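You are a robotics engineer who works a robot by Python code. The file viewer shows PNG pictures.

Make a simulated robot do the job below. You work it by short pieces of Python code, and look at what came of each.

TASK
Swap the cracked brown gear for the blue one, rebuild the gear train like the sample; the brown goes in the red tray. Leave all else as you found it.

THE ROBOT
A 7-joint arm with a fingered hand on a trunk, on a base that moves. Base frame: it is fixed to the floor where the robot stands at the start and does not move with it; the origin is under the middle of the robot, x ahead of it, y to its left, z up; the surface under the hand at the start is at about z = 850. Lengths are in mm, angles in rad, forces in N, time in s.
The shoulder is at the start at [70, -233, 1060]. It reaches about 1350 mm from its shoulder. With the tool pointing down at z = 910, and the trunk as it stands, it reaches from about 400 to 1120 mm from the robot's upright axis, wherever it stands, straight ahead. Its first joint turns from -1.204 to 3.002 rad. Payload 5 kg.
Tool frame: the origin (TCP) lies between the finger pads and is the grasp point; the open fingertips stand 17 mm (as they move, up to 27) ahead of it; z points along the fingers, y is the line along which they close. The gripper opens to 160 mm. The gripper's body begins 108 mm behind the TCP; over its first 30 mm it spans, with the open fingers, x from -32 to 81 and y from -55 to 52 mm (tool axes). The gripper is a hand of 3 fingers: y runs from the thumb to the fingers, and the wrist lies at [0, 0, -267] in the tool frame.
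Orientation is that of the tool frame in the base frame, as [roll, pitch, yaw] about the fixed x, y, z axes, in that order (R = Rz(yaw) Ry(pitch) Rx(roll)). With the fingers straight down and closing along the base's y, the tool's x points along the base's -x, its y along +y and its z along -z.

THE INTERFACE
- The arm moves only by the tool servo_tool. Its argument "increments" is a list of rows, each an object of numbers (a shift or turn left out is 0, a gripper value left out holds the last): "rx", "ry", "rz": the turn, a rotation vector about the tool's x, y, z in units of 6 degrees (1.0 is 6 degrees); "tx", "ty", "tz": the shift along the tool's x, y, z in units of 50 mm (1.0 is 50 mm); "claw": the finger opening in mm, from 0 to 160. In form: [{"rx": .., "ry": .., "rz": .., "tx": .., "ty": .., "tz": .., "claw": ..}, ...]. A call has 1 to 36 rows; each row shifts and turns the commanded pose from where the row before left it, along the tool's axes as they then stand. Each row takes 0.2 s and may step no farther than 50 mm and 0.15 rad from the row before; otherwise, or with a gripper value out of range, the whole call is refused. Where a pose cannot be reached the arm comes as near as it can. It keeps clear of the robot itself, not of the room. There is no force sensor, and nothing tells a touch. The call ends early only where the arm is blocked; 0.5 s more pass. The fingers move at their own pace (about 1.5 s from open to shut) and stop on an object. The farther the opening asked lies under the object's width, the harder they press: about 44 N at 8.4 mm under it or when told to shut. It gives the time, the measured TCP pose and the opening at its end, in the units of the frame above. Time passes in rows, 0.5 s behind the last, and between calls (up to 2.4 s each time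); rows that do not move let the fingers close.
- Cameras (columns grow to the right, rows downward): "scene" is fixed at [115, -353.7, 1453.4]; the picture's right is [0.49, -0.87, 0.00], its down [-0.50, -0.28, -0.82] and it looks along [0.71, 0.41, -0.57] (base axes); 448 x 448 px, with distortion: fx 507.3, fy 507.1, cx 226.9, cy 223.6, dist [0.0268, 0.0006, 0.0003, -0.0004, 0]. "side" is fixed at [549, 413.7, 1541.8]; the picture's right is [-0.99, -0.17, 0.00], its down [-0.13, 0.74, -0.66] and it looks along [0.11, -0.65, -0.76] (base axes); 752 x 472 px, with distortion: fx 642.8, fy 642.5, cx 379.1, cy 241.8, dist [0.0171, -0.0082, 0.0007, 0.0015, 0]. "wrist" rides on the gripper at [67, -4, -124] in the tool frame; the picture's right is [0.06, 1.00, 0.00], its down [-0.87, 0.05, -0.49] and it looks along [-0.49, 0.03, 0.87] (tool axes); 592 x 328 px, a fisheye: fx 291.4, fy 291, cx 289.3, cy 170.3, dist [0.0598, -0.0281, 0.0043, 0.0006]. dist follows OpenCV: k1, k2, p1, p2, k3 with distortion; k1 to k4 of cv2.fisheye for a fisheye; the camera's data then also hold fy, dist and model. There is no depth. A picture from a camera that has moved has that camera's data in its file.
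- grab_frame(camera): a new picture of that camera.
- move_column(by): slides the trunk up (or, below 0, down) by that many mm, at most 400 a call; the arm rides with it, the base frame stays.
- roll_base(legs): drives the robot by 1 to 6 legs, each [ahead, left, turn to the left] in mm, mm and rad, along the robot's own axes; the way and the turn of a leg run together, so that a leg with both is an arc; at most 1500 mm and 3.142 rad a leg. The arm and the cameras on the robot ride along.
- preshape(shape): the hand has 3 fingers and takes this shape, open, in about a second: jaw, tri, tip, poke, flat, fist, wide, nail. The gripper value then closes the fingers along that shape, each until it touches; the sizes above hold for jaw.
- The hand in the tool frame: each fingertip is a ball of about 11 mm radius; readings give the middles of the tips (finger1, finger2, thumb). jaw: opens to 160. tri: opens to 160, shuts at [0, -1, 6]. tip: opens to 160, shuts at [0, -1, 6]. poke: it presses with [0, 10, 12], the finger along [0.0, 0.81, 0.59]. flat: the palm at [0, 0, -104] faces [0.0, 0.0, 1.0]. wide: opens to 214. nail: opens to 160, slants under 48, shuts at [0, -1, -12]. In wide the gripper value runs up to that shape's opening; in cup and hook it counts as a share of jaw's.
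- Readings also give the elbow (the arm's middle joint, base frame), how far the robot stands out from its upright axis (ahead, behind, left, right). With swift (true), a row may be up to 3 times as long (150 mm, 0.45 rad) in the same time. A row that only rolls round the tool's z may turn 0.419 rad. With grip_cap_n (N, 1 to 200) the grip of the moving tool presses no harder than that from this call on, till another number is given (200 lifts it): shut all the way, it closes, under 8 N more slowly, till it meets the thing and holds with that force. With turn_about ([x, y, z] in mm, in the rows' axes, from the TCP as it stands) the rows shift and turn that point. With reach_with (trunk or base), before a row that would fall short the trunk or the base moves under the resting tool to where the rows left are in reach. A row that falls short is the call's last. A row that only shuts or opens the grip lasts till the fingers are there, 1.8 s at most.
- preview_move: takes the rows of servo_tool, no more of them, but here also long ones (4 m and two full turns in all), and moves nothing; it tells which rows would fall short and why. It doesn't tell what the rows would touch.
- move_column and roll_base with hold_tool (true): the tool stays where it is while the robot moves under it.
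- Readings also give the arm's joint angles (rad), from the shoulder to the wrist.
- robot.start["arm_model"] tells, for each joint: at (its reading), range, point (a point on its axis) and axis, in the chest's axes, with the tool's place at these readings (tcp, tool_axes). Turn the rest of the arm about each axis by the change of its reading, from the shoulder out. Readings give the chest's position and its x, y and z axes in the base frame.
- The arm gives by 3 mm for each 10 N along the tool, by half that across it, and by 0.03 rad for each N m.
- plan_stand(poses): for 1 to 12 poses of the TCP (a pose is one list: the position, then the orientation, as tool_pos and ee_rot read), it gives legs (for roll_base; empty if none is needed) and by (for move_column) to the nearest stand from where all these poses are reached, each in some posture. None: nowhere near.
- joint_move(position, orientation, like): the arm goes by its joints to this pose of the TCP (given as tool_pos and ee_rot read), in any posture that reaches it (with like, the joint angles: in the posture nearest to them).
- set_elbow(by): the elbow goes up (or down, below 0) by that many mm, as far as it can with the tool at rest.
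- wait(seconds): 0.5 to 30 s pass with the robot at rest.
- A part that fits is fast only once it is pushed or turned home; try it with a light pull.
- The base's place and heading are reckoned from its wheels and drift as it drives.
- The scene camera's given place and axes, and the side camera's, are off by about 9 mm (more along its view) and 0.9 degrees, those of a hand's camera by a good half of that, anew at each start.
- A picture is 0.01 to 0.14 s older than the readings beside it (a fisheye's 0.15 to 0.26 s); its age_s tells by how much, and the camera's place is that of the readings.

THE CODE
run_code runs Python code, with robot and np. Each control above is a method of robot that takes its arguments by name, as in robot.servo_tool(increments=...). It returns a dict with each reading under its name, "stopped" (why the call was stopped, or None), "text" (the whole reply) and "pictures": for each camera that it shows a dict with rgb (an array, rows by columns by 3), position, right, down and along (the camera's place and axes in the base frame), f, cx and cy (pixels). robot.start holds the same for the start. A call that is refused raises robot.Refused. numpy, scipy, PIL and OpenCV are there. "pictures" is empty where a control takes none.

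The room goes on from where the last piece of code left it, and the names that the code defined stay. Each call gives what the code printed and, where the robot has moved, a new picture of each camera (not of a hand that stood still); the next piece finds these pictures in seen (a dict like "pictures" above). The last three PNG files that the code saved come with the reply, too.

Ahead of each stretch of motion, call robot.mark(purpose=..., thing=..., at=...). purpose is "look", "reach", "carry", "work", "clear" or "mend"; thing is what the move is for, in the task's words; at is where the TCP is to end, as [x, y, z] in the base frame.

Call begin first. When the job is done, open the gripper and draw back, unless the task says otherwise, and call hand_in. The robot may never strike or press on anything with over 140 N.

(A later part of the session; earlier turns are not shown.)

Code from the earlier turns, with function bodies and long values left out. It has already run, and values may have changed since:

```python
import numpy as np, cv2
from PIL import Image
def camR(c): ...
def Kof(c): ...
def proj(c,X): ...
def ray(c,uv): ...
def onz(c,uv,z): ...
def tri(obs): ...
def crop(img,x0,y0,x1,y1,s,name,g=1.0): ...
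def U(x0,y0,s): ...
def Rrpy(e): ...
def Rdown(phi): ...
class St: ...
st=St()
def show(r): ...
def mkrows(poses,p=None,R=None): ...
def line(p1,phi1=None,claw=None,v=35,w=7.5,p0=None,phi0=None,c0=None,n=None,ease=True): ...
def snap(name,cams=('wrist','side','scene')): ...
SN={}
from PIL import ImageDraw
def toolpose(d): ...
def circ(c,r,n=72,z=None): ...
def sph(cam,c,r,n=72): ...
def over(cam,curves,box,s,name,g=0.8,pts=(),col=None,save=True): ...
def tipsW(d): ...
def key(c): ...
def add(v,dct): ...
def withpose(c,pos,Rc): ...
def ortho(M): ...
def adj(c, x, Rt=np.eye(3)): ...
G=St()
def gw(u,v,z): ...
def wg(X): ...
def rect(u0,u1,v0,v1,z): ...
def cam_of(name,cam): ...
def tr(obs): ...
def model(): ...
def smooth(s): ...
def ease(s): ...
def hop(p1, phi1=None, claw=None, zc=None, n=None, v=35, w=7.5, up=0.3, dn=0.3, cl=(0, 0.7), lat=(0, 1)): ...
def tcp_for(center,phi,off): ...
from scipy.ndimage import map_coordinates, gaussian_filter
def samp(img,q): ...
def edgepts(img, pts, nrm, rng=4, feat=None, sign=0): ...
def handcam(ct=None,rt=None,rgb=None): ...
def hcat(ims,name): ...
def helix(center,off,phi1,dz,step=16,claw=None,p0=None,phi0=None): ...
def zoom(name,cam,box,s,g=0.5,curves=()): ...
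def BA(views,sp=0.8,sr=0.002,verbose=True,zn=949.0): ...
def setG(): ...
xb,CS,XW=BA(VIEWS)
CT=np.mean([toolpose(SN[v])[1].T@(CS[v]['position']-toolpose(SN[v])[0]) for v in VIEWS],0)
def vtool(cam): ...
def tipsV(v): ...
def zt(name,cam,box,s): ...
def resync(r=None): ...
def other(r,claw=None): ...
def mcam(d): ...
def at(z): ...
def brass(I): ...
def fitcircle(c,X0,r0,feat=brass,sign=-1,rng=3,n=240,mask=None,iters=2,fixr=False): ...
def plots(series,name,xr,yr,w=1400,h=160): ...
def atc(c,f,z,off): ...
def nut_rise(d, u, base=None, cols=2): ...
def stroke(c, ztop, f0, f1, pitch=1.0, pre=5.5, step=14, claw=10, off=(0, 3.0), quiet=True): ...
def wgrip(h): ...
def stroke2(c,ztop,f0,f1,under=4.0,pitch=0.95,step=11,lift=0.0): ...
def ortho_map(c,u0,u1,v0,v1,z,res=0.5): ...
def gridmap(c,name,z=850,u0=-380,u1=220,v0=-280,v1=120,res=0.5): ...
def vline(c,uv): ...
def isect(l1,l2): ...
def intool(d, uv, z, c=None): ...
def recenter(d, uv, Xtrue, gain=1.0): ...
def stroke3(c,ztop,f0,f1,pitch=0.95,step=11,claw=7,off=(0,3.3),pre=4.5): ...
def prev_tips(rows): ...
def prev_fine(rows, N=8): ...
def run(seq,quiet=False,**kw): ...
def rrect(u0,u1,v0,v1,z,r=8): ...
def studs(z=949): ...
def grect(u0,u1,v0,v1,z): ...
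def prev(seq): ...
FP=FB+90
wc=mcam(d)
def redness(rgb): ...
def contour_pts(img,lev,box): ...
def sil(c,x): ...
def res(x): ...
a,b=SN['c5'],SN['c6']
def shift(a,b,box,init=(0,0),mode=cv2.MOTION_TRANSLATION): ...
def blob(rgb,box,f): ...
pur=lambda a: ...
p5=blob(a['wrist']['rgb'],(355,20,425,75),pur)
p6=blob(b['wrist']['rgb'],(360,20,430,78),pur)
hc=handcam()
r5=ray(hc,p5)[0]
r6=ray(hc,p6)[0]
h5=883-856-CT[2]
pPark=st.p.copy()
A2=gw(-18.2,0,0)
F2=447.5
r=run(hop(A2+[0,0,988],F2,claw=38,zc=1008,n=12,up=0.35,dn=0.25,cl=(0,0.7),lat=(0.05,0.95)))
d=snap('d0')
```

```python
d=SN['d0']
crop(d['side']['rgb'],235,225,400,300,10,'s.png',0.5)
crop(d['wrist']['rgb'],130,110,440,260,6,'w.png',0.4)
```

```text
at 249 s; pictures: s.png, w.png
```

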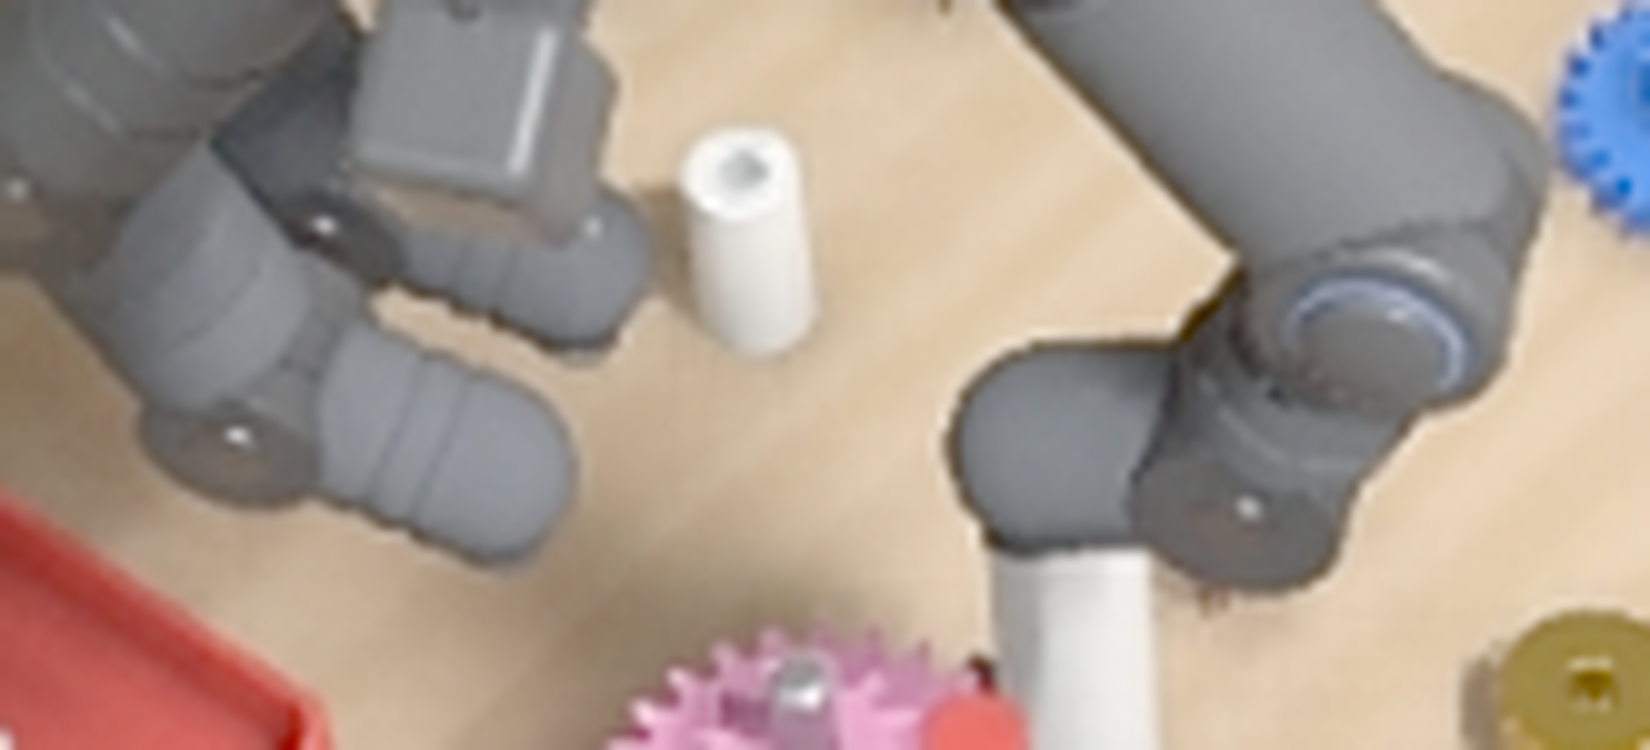

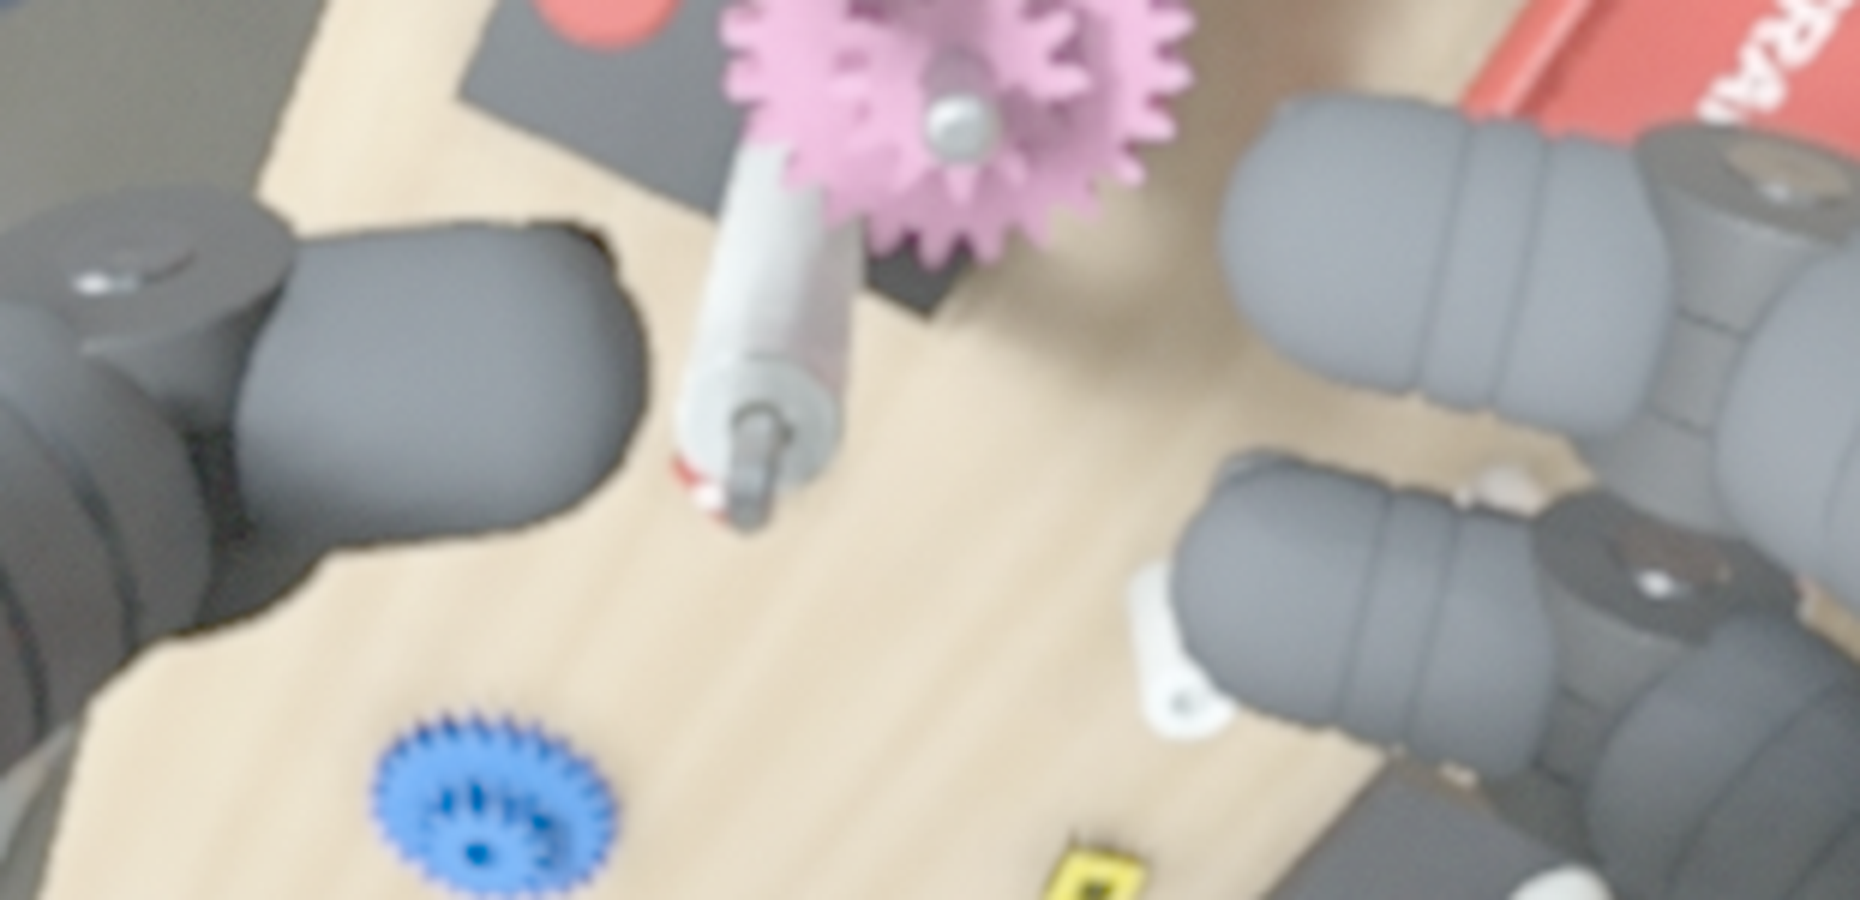

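```python
d=SN['d0']; hc=handcam(rgb=d['wrist']['rgb']); tips=np.array(d['r']['fingertips']); print(tips, d['r']['width'])
over(hc,[sph(hc,tips[0],11),sph(hc,tips[1],11),sph(hc,tips[2],12)],(130,110,440,260),6,'w.png',0.4)
Uw=U(130,110,6)
for nm,uv in (('f1',(1288,103)),('f2',(1232,460)),('th',(598,232)),('th2',(614,268))):
    print(nm,[np.round(onz(hc,Uw(*uv),z),1).tolist() for z in (-8,-4,0,3)])
print([ (n,np.round(SN[n]['r']['fingertips'],0).tolist(),round(SN[n]['cmd'][2]),round(SN[n]['cmd'][0][2])) for n in SN if 'fingertips' in SN[n]['r'] and SN[n]['r']['fingertips'][0][2]<-3])
```

```text
[[ 14.9  29.  -10.6]
 [-15.   28.9 -10.5]
 [  0.1 -31.7 -14.5]] 35.5
f1 [[23.3, 20.9, -8.0], [21.8, 21.8, -4.0], [20.4, 22.7, 0.0], [19.3, 23.4, 3.0]]
f2 [[-4.9, 21.1, -8.0], [-7.4, 22.1, -4.0], [-9.9, 23.0, 0.0], [-11.8, 23.7, 3.0]]
th [[10.7, -25.1, -8.0], [8.7, -25.9, -4.0], [6.8, -26.7, -0.0], [5.4, -27.2, 3.0]]
th2 [[8.0, -24.0, -8.0], [5.9, -24.8, -4.0], [3.9, -25.5, 0.0], [2.4, -26.1, 3.0]]
[('s12', [[15.0, 34.0, -10.0], [-15.0, 34.0, -10.0], [-1.0, -48.0, 5.0]], 108, 991), ('s13', [[15.0, 26.0, -11.0], [-15.0, 26.0, -11.0], [-0.0, -27.0, -13.0]], 108, 991), ('d0', [[15.0, 29.0, -11.0], [-15.0, 29.0, -10.0], [0.0, -32.0, -14.0]], 447, 988)]
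at 249 s; pictures: w.png
```

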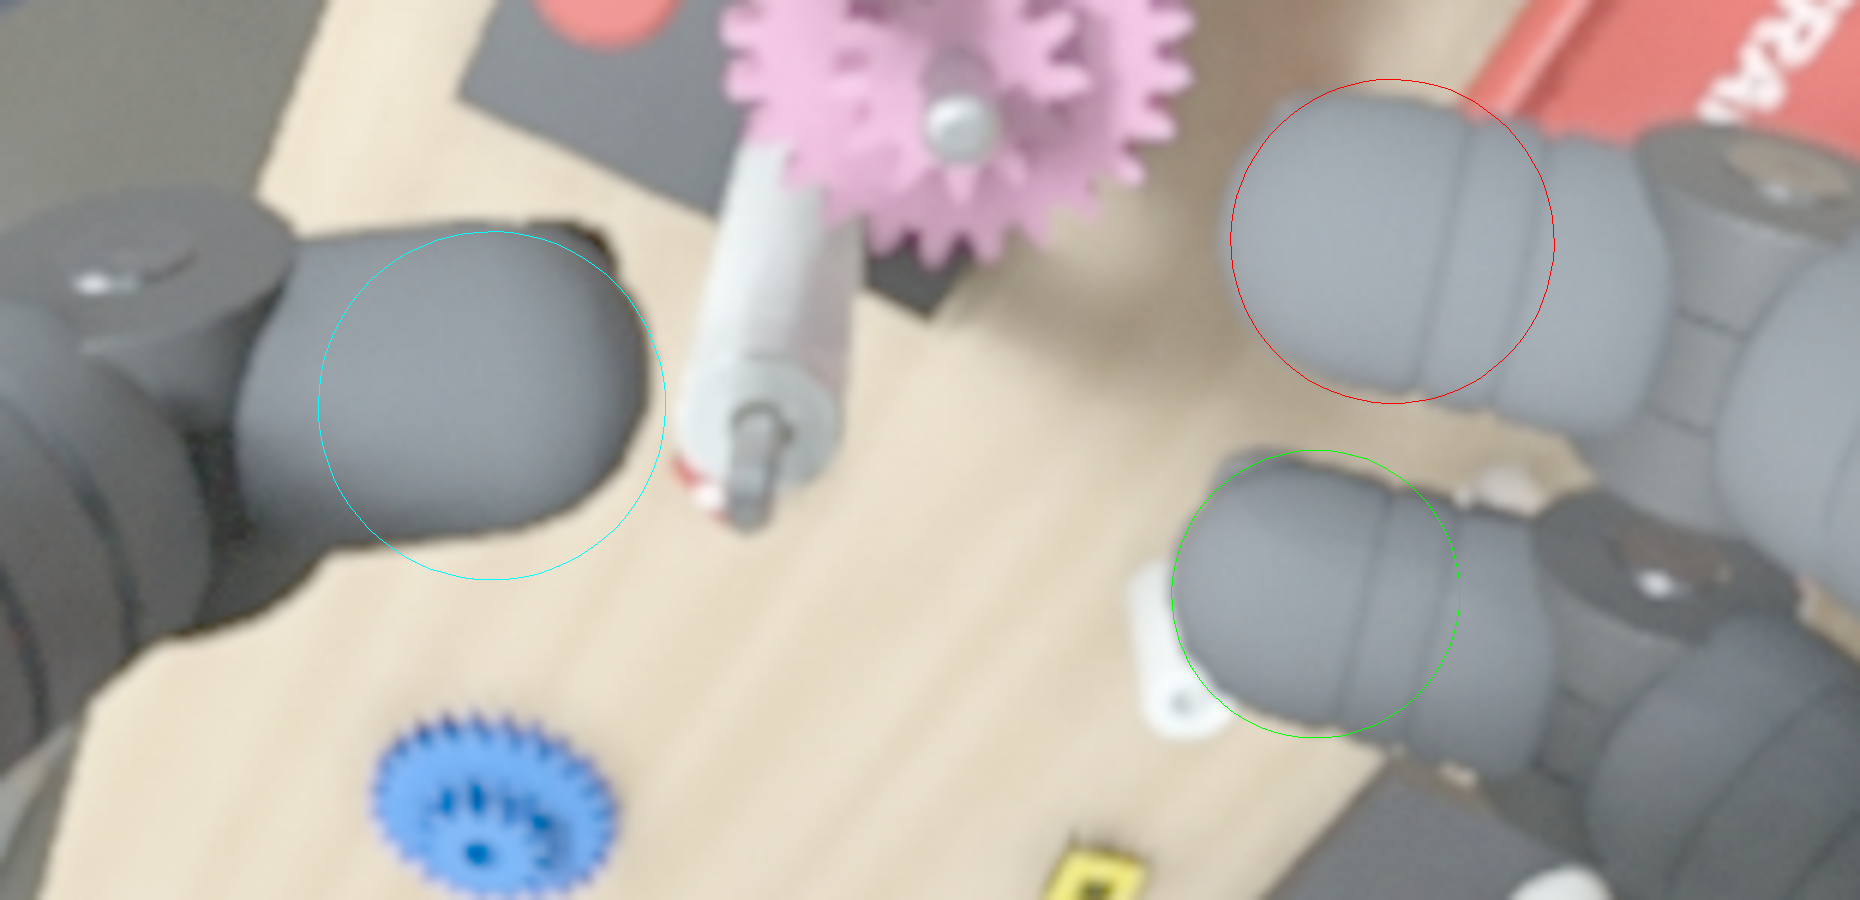

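```python
def gear2d(N,ph,m=2.0,rt=None,rr=None):
    # outline (u,v), tooth centre at angle ph (deg)
    rp=m*N/2; rt=rt or rp+m; rr=rr or rp-1.25*m; pts=[]
    prof=[(rr,1.0*m*.92),(rp-0.5*m,0.84*m),(rp,0.72*m),((rp+rt)/2,0.53*m),(rt,0.27*m)]
    for k in range(N):
        a=np.radians(ph+360/N*k)
        for r_,h in prof: pts.append((r_*np.cos(a-h/r_),r_*np.sin(a-h/r_)))
        for r_,h in prof[::-1]: pts.append((r_*np.cos(a+h/r_),r_*np.sin(a+h/r_)))
    pts.append(pts[0]); return np.array(pts)
def gear3(u,v,z,N,ph,**k):
    P=gear2d(N,ph,**k); return G.o+np.outer(P[:,0]+u,G.u)+np.outer(P[:,1]+v,G.v)+[0,0,z]
def scam(d,cam='side'): return dict(CS[cam],rgb=d[cam]['rgb'])
def ortho(c,u0,v0,h,z,res=0.1,g=0.8,curves=()):
    a=ortho_map(c,u0-h,u0+h,v0-h,v0+h,z,res); a=(255*(a/255.)**g).astype(np.uint8); im=Image.fromarray(a); dr=ImageDraw.Draw(im)
    cols=[(255,0,0),(0,255,0),(0,255,255),(255,255,0),(255,0,255)]
    for i,cv in enumerate(curves):
        w=wg(onz(c,proj(c,cv),z)); dr.line([((p[0]-u0+h)/res,a.shape[0]-1-(p[1]-v0+h)/res) for p in w],fill=cols[i%5])
    return im
d=SN['d0']; wc=mcam(d)
cur=[circ(gw(-18.2,0,918),26),circ(gw(-18.2,0,925),14),circ(gw(-18.2,0,939),4),circ(gw(18.2,0,939),4),circ(gw(18.2,0,911),26),circ(gw(18.2,0,925),8),circ(gw(18.4,36.45,959),9)]
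hcat([ortho(wc,-5,5,48,918,0.1,curves=cur),ortho(scam(SN['c8']),-5,5,48,918,0.1,curves=cur)],'w.png')
print(vtool(wc)[0]-st.p)
```

```text
Traceback (most recent call last):
  File "code85", line 19, in <module>
    d=SN['d0']; wc=mcam(d)
                   ~~~~^^^
  File "code32", line 8, in mcam
    c=adj(d['wrist'],xb[12:18],toolpose(d)[1]); c['rgb']=d['wrist']['rgb']; return c
  File "code9", line 21, in adj
    return withpose(c,c['position']+Rt@x[:3],ortho(camR(c))@dR.T)
                                             ~~~~~^^^^^^^^^
TypeError: ortho() missing 4 required positional arguments: 'u0', 'v0', 'h', and 'z'
at 249 s; pictures: none, as the robot has not moved
```

```python
topview=ortho
def ortho(M):
    u_,_,vt=np.linalg.svd(M); return u_@vt
d=SN['d0']; wc=mcam(d)
print(vtool(mcam(SN['c5']))[0]-SN['c5']['cmd'][0])
cur=[circ(gw(-18.2,0,918),26),circ(gw(-18.2,0,925),14),circ(gw(-18.2,0,939),4),circ(gw(18.2,0,939),4),circ(gw(18.2,0,911),26),circ(gw(18.2,0,925),8),circ(gw(18.4,36.45,959),9)]
hcat([topview(wc,-5,5,48,918,0.1,curves=cur),topview(scam(SN['c8']),-5,5,48,918,0.1,curves=cur)],'w.png')
print(vtool(wc)[0]-st.p)
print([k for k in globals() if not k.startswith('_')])
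```

```text
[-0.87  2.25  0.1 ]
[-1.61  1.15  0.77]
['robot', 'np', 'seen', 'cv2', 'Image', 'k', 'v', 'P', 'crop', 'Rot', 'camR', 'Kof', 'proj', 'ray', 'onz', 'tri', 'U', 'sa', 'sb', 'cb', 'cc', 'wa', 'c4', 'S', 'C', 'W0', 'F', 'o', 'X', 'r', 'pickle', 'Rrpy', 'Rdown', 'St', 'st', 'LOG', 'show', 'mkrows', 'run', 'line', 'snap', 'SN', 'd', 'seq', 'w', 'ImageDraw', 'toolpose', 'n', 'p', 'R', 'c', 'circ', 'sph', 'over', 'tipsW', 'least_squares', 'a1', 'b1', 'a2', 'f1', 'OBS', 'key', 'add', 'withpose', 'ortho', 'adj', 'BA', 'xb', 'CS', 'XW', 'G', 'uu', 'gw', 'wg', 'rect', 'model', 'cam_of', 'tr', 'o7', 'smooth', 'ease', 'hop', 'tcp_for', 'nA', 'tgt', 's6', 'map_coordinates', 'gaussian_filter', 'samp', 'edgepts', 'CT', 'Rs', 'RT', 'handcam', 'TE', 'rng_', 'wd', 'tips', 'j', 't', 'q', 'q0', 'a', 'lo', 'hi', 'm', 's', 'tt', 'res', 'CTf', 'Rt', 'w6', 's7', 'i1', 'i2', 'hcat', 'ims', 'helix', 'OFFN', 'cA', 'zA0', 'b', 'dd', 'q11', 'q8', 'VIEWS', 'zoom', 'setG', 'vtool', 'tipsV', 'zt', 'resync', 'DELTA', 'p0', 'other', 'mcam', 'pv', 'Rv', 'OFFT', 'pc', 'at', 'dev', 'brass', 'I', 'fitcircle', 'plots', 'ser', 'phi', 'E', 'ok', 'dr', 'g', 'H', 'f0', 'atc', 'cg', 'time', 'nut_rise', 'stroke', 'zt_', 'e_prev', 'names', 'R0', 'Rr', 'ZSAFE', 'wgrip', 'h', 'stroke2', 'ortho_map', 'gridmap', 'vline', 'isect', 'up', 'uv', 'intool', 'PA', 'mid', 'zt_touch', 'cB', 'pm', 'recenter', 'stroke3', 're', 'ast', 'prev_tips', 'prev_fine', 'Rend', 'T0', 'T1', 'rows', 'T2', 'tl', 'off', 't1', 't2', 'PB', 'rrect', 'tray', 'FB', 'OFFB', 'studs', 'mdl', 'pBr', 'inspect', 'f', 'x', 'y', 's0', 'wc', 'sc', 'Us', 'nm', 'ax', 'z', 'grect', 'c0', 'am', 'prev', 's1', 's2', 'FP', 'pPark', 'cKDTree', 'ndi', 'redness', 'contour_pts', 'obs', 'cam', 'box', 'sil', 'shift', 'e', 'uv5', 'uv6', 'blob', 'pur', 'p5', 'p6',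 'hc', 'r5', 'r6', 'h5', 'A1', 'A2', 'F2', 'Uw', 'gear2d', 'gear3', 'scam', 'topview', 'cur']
at 249 s; pictures: w.png
```

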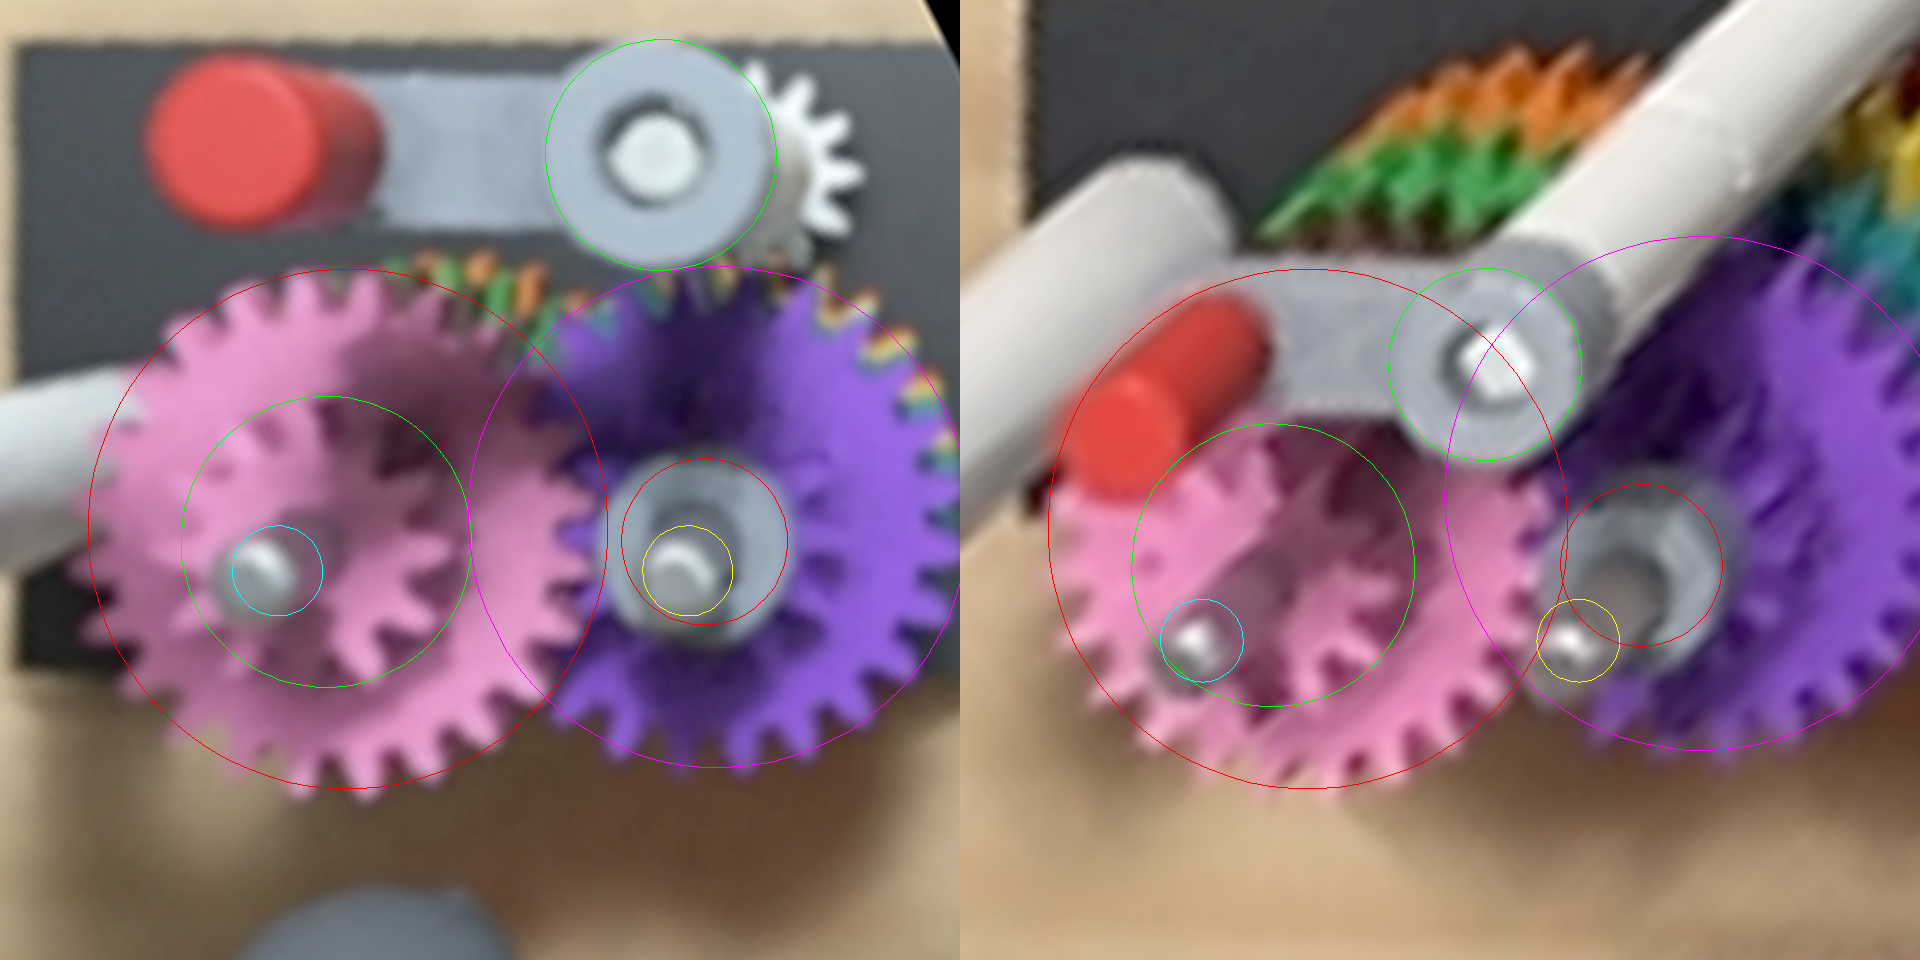

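```python
def raster(c,polys,box,ss=6,blur=0.75):
    x0,y0,x1,y1=box; m=np.zeros(((y1-y0)*ss,(x1-x0)*ss),np.uint8)
    for Pl in polys:
        q=((proj(c,Pl)-[x0,y0]+.5)*ss-.5)*16
        cv2.fillPoly(m,[np.round(q).astype(np.int32)],255,cv2.LINE_8,4)
    m=cv2.GaussianBlur(m.astype(np.float32)/255,(0,0),blur*ss)
    return cv2.resize(m,(x1-x0,y1-y0),interpolation=cv2.INTER_AREA)
def stack(Pl,h,n=7): return [Pl-[0,0,h*k] for k in np.linspace(0,1,n)]
def cyl(u,v,z0,z1,r,n=14): return stack(circ(gw(u,v,z1),r,24),z1-z0,n)
def fpink(rgb):
    a=rgb.astype(float); R_,G_,B_=a[...,0],a[...,1],a[...,2]; s=a.sum(-1)+20
    return (R_-G_)/s,(B_-G_)/s
for n,cam,uv in (('d0','wrist',(268,115)),('d0','wrist',(310,130)),('d0','wrist',(325,145)),('d0','wrist',(340,60)),('d0','side',(300,305)),('d0','side',(300,285)),('c4','wrist',(345,115)),('c4','wrist',(240,105))):
    im=SN[n][cam]['rgb']; print(n,cam,im[uv[1],uv[0]],[round(f[uv[1],uv[0]],3) for f in fpink(im)])
ims=[]
for n,cam,box in (('d0','wrist',(240,70,340,165)),('c8','side',(285,280,345,325)),('c4','wrist',(265,70,370,150))):
    f1_,f2_=fpink(SN[n][cam]['rgb']); x0,y0,x1,y1=box
    a=np.stack([f1_*4+.3,f2_*4+.3,f2_*0],-1)[y0:y1,x0:x1]; ims.append(Image.fromarray((np.clip(a,0,1)*255).astype(np.uint8)).resize((600,600*(y1-y0)//(x1-x0)),Image.BICUBIC))
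hcat(ims,'w.png')
```

```text
d0 wrist [205 121 174] [np.float64(0.162), np.float64(0.102)]
d0 wrist [115  61  90] [np.float64(0.189), np.float64(0.101)]
d0 wrist [90 75 55] [np.float64(0.062), np.float64(-0.083)]
d0 wrist [117  70 200] [np.float64(0.115), np.float64(0.319)]
d0 side [221 117 167] [np.float64(0.198), np.float64(0.095)]
d0 side [87 66 46] [np.float64(0.096), np.float64(-0.091)]
c4 wrist [239 156 210] [np.float64(0.133), np.float64(0.086)]
c4 wrist [132 105 201] [np.float64(0.059), np.float64(0.21)]
at 249 s; pictures: w.png
```

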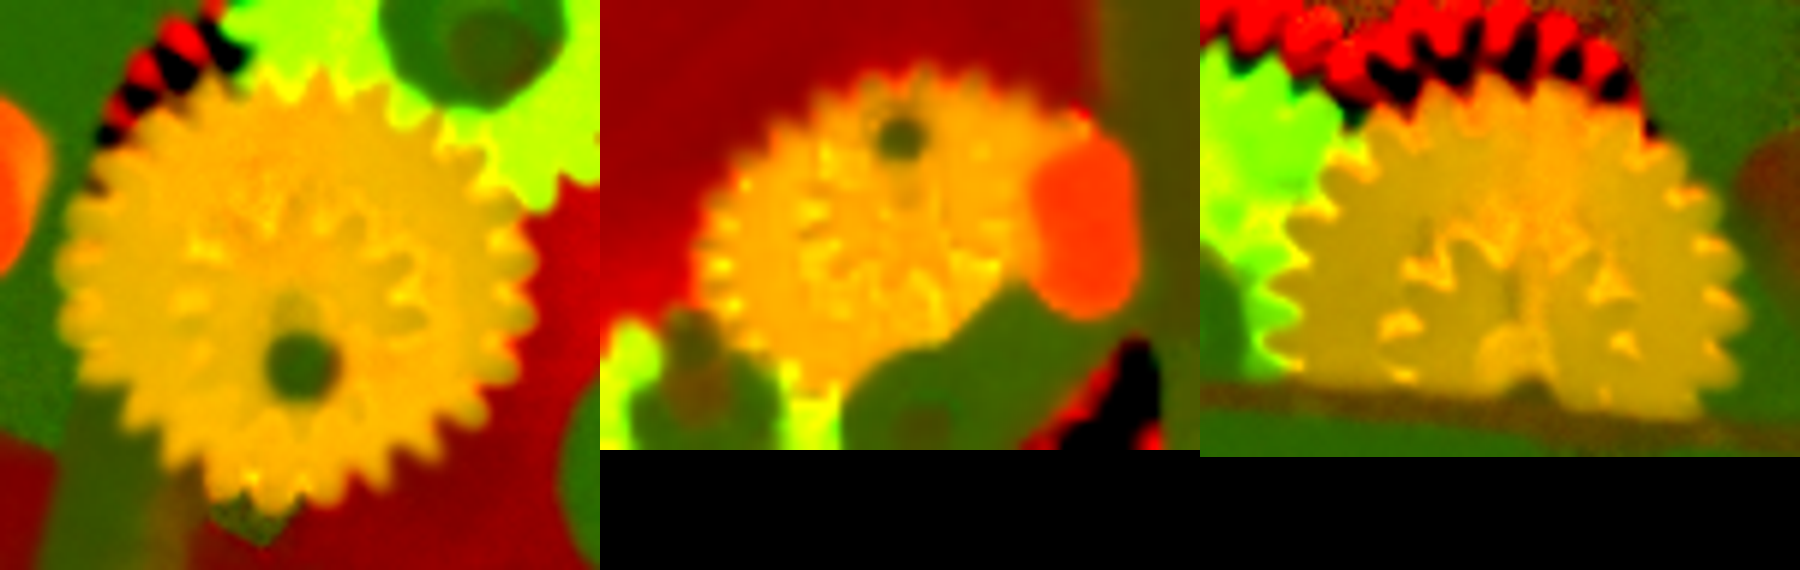

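```python
from scipy.optimize import minimize
_TM={}
def gtemplate(N,sig=0.55):
    if (N,sig) not in _TM:
        P2=gear2d(N,0); m=np.zeros((1200,1200),np.uint8); cv2.fillPoly(m,[np.round((P2*20+600)*16).astype(np.int32)],255,cv2.LINE_8,4)
        m=cv2.GaussianBlur(m.astype(np.float32)/255,(0,0),sig*20)
        rs=np.arange(N-2.5,N+3.01,0.35); an=np.radians(np.arange(0,360,360/N/16))
        Rr_,An=np.meshgrid(rs,an); Xx,Yy=Rr_*np.cos(An),Rr_*np.sin(An)
        _TM[(N,sig)]=(Xx,Yy,map_coordinates(m,[Yy*20+600,Xx*20+600],order=1))
    return _TM[(N,sig)]
def gscore(c,O,E1,E2,N,sig=0.55,ok=None,per=False):
    Xx,Yy,T=gtemplate(N,sig); X3=O+Xx.reshape(-1,1)*E1+Yy.reshape(-1,1)*E2
    q=proj(c,X3).astype(np.float32).reshape(*Xx.shape,2)
    if 'up' not in c: c['up']=cv2.resize(c['rgb'].astype(np.float32),None,fx=4,fy=4,interpolation=cv2.INTER_CUBIC)
    I_=cv2.remap(c['up'],(q[...,0]+.5)*4-.5,(q[...,1]+.5)*4-.5,cv2.INTER_LINEAR)
    I_=I_.reshape(N,-1,3); T=T.reshape(N,-1); I_=I_-I_.mean(1,keepdims=True); T=T-T.mean(1,keepdims=True)
    cov=np.einsum('npc,np->nc',I_,T); r2=(cov**2).sum(1)/((T**2).sum(1)*((I_**2).sum((1,2))+T.shape[1]*30))
    if per: return r2
    return r2.mean() if ok is None else r2[ok].mean()
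def gfit(c,u,v,z,N,ph=None,sig=0.55,ok=None,fixc=False):
    def sc_(x):
        a=np.radians(x[2]); return gscore(c,gw(x[0],x[1],z),np.cos(a)*G.u+np.sin(a)*G.v,-np.sin(a)*G.u+np.cos(a)*G.v,N,sig,ok)
    if ph is None:
        cand=[(sc_([u+du,v+dv,p_]),u+du,v+dv,p_) for p_ in np.arange(0,360/N,360/N/8) for du in (-1.5,0,1.5) for dv in (-1.5,0,1.5)]
        _,u,v,ph=max(cand)
    x0=np.array([u,v,ph],float)
    o_=minimize(lambda x:-sc_(x),x0,method='Nelder-Mead',options=dict(initial_simplex=np.vstack([x0,x0+np.diag([.5,.5,1.5])]),xatol=0.01,fatol=1e-5))
    return np.round(o_.x,2),round(-o_.fun,3)
for n,cam in (('d0','wrist'),('c4','wrist'),('c8','side'),('d0','side')):
    c=mcam(SN[n]) if cam=='wrist' else scam(SN[n],cam)
    print(n,cam,'cam',wg(c['position']))
    for nm,u_,z,N in (('pinkW',-18.2,920,24),('pinkP',-18.2,928,12),('purpW',18.2,912,24),('purpP',18.2,920,12)):
        print('   ',nm,z,gfit(c,u_,0,z,N,sig=0.55 if cam=='wrist' else 0.9))
```

```text
d0 wrist cam [  37.26   33.08 1104.65]
    pinkW 920 (array([-19.11,  -0.04,   7.3 ]), np.float64(0.674))
    pinkP 928 (array([-19.56,  -0.51,   0.85]), np.float64(0.507))
    purpW 912 (array([17.65, -0.07,  7.27]), np.float64(0.509))
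    purpP 920 (array([18.34, -1.96, 22.43]), np.float64(0.332))
c4 wrist cam [   4.23  -62.56 1088.15]
    pinkW 920 (array([-18.62,   0.43,   7.2 ]), np.float64(0.495))
    pinkP 928 (array([-19.82,  -0.09,   6.23]), np.float64(0.382))
    purpW 912 (array([17.73,  0.65,  7.6 ]), np.float64(0.413))
    purpP 920 (array([18.37, -1.01, 24.91]), np.float64(0.27))
c8 side cam [ 291.36  325.69 1551.46]
    pinkW 920 (array([-18.43,  -0.21,   8.01]), np.float64(0.488))
    pinkP 928 (array([-18.56,  -0.55,  -0.86]), np.float64(0.478))
    purpW 912 (array([17.45, -1.08,  8.73]), np.float64(0.48))
    purpP 920 (array([18.29, -0.33,  1.56]), np.float64(0.26))
d0 side cam [ 291.36  325.69 1551.46]
    pinkW 920 (array([-18.53,  -0.21,   8.02]), np.float64(0.519))
    pinkP 928 (array([-18.49,  -0.61,  -0.19]), np.float64(0.573))
    purpW 912 (array([17.46, -1.03,  8.62]), np.float64(0.476))
    purpP 920 (array([18.33, -0.22,  1.72]), np.float64(0.254))
at 249 s; pictures: none, as the robot has not moved
```

```python
def zscan(c,u,v,N,ph,zs,sect,sig=0.9):
    a=np.radians(ph); E1=np.cos(a)*G.u+np.sin(a)*G.v; E2=-np.sin(a)*G.u+np.cos(a)*G.v
    ang=ph+(np.arange(N)+.5)*360/N; ok=((ang-sect[0])%360)<(sect[1]-sect[0])
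    sc_=np.array([gscore(c,gw(u,v,z),E1,E2,N,sig,ok) for z in zs])
    pk=[(round(zs[i],1),round(sc_[i],2)) for i in range(1,len(zs)-1) if sc_[i]>sc_[i-1] and sc_[i]>sc_[i+1] and sc_[i]>0.25]
    return [(float(a),float(b)) for a,b in pk]
avg=np.mean([SN[n]['side']['rgb'].astype(float) for n in ('c5','c6','c7','c8','d0')],0).astype(np.uint8)
cs=dict(CS['side'],rgb=avg)
zs=np.arange(856,932,0.2)
print(zscan(cs,18.2,0,24,7.5,zs,(-30,60)))
print(zscan(cs,-18.2,0,24,7.5,zs,(80,140)))
print(zscan(cs,-18.2,0,24,7.5,zs,(180,360)))
print(zscan(cs,-18.2,0,12,0,np.arange(915,935,.2),(0,360)))
cur=[gear3(18.2,0,913.2-14.2*k,24,7.5)[:70] for k in range(4)]+[gear3(-18.2,0,920.3-14.2*k,24,7.5)[50:110] for k in range(4)]+[gear3(-18.2,0,920.3,24,7.5),gear3(-18.2,0,928.6,12,0)]
over(cs,cur,(268,283,348,375),12,'s.png',0.7,col=(255,255,255))
cc=scam(SN['c4'],'scene')
cur=[gear3(-18.2,0,920.3-14.2*k,24,7.5)[40:130] for k in range(4)]+[gear3(-18.2,0,928.6,12,0)]
over(cc,cur,(190,222,245,287),16,'c.png',0.7,col=(255,255,255))
```

```text
[(860.2, 0.46000000834465027), (861.4, 0.46000000834465027), (875.8, 0.5099999904632568), (891.0, 0.44999998807907104), (906.2, 0.5899999737739563), (913.2, 0.7599999904632568), (922.8, 0.3100000023841858), (931.4, 0.36000001430511475)]
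[(865.6, 0.4399999976158142), (881.8, 0.3499999940395355), (897.6, 0.36000001430511475), (912.4, 0.38999998569488525), (921.8, 0.30000001192092896)]
[(865.4, 0.3400000035762787), (875.0, 0.25), (911.4, 0.25999999046325684), (920.2, 0.6700000166893005), (929.4, 0.3799999952316284)]
[(920.4, 0.2800000011920929), (929.0, 0.4699999988079071)]
at 249 s; pictures: s.png, c.png
```

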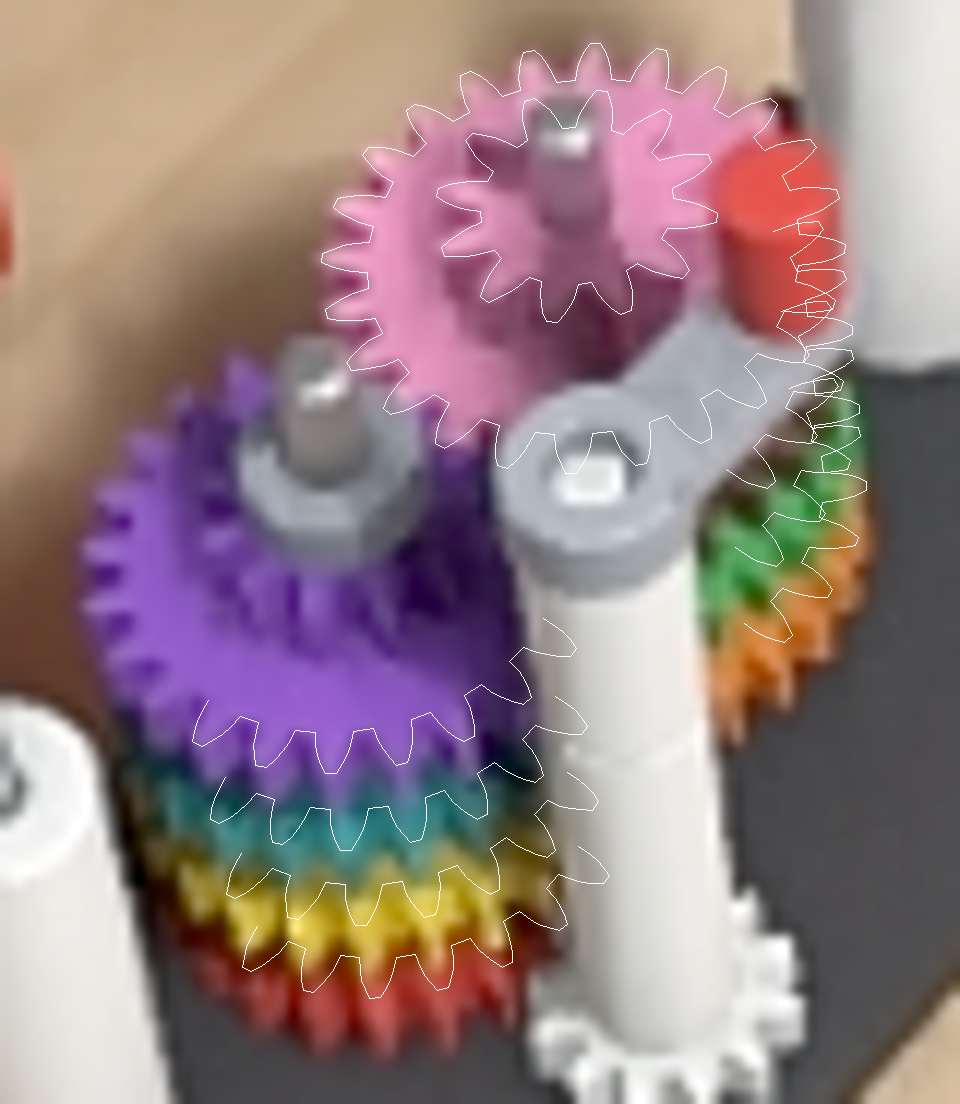

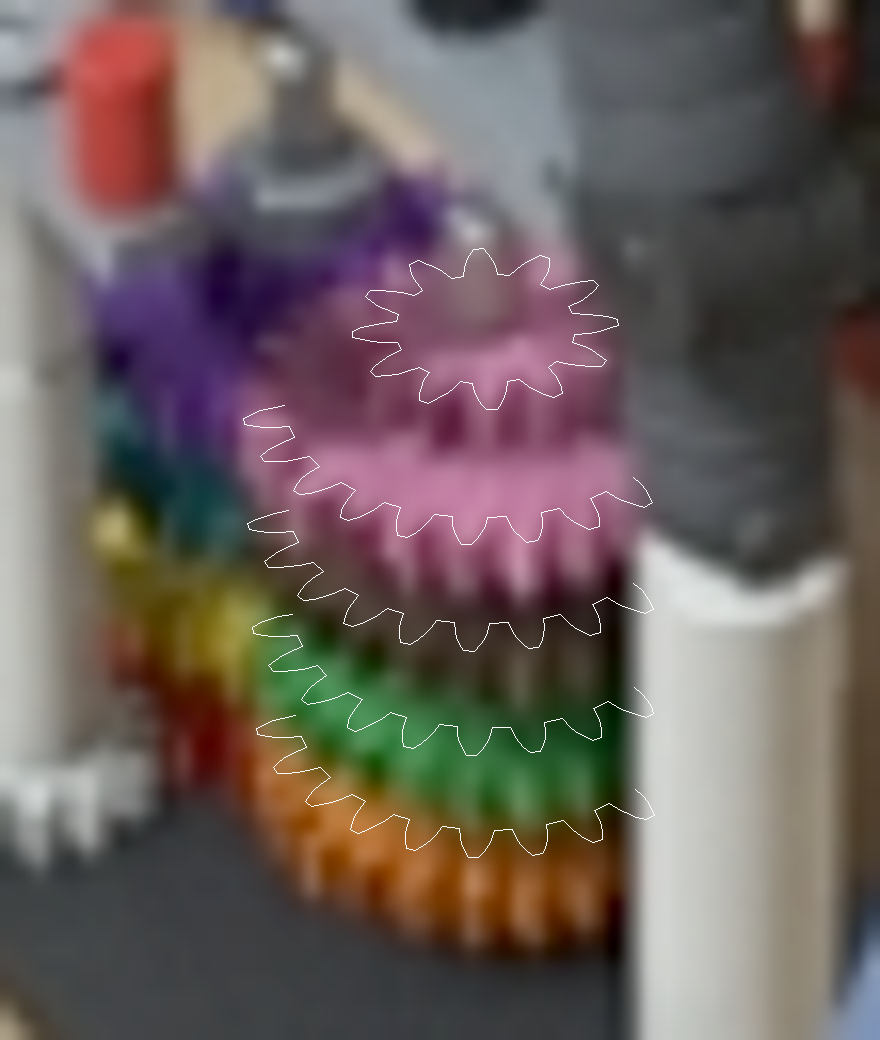

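```python
def locate(d,u,v,z,N=24,ph=None,ok=None,sig=0.55):
    # gear centre (G coords as seen), and the same point in the tool frame
    c=mcam(d); x,s_=gfit(c,u,v,z,N,ph,sig,ok); p,R=vtool(c); T_=R.T@(gw(x[0],x[1],z)-p)
    return x,s_,T_,c
def recentre_gear(d,u,v,z,ph=7.5,ok=None,apply=True):
    x,s_,T_,c=locate(d,u,v,z,24,ph,ok); pv=vtool(c)[0]+gw(u,v,0)-gw(x[0],x[1],0); e=(pv-st.p)
    print('fit',x,s_,'in tool',T_,'hand off by',e)
    if apply: st.p=st.p+e*[1,1,0]
    return x,T_
ZP=920.5; ZU=913.1; ZB=905.4
recentre_gear(SN['d0'],-18.2,0,ZP)
F2=445.2; OFFG=(1.0,2.4)
p1=atc(A2,F2,975,OFFG); p2=atc(A2,F2,944,OFFG)
r=run(line(p1,F2,32,n=2,ease=False)+line(p2,F2,30,p0=p1,phi0=F2,c0=32,n=4))
d=snap('d1')
recentre_gear(d,-18.2,0,ZP,apply=False)
crop(d['side']['rgb'],230,240,400,400,6,'s.png',0.7)
crop(d['wrist']['rgb'],170,50,430,250,6,'w.png',0.7)
```

```text
fit [-18.96   0.05   7.3 ] 0.675 in tool [-1.63  0.68 68.28] hand off by [-1.22  1.8   0.77]
t 250.4 stop None pos [699.8, -2.3, 944.0] d [ 1.64 -2.42 -0.  ] rot err(deg) [-0.02 -0.26  0.36] w 30.3
   tips [[14.5, 25.9, -11.9], [-15.7, 25.3, -11.9], [0.0, -27.2, -13.3]] q [2.562, 0.133, -2.447, 1.901, -0.634, 0.728, -2.957]
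fit [-16.96   0.54   7.21] 0.518 in tool [ 2.41  1.01 23.91] hand off by [ 1.18 -1.53  0.4 ]
at 250 s; pictures: scene, wrist, side, s.png, w.png
```

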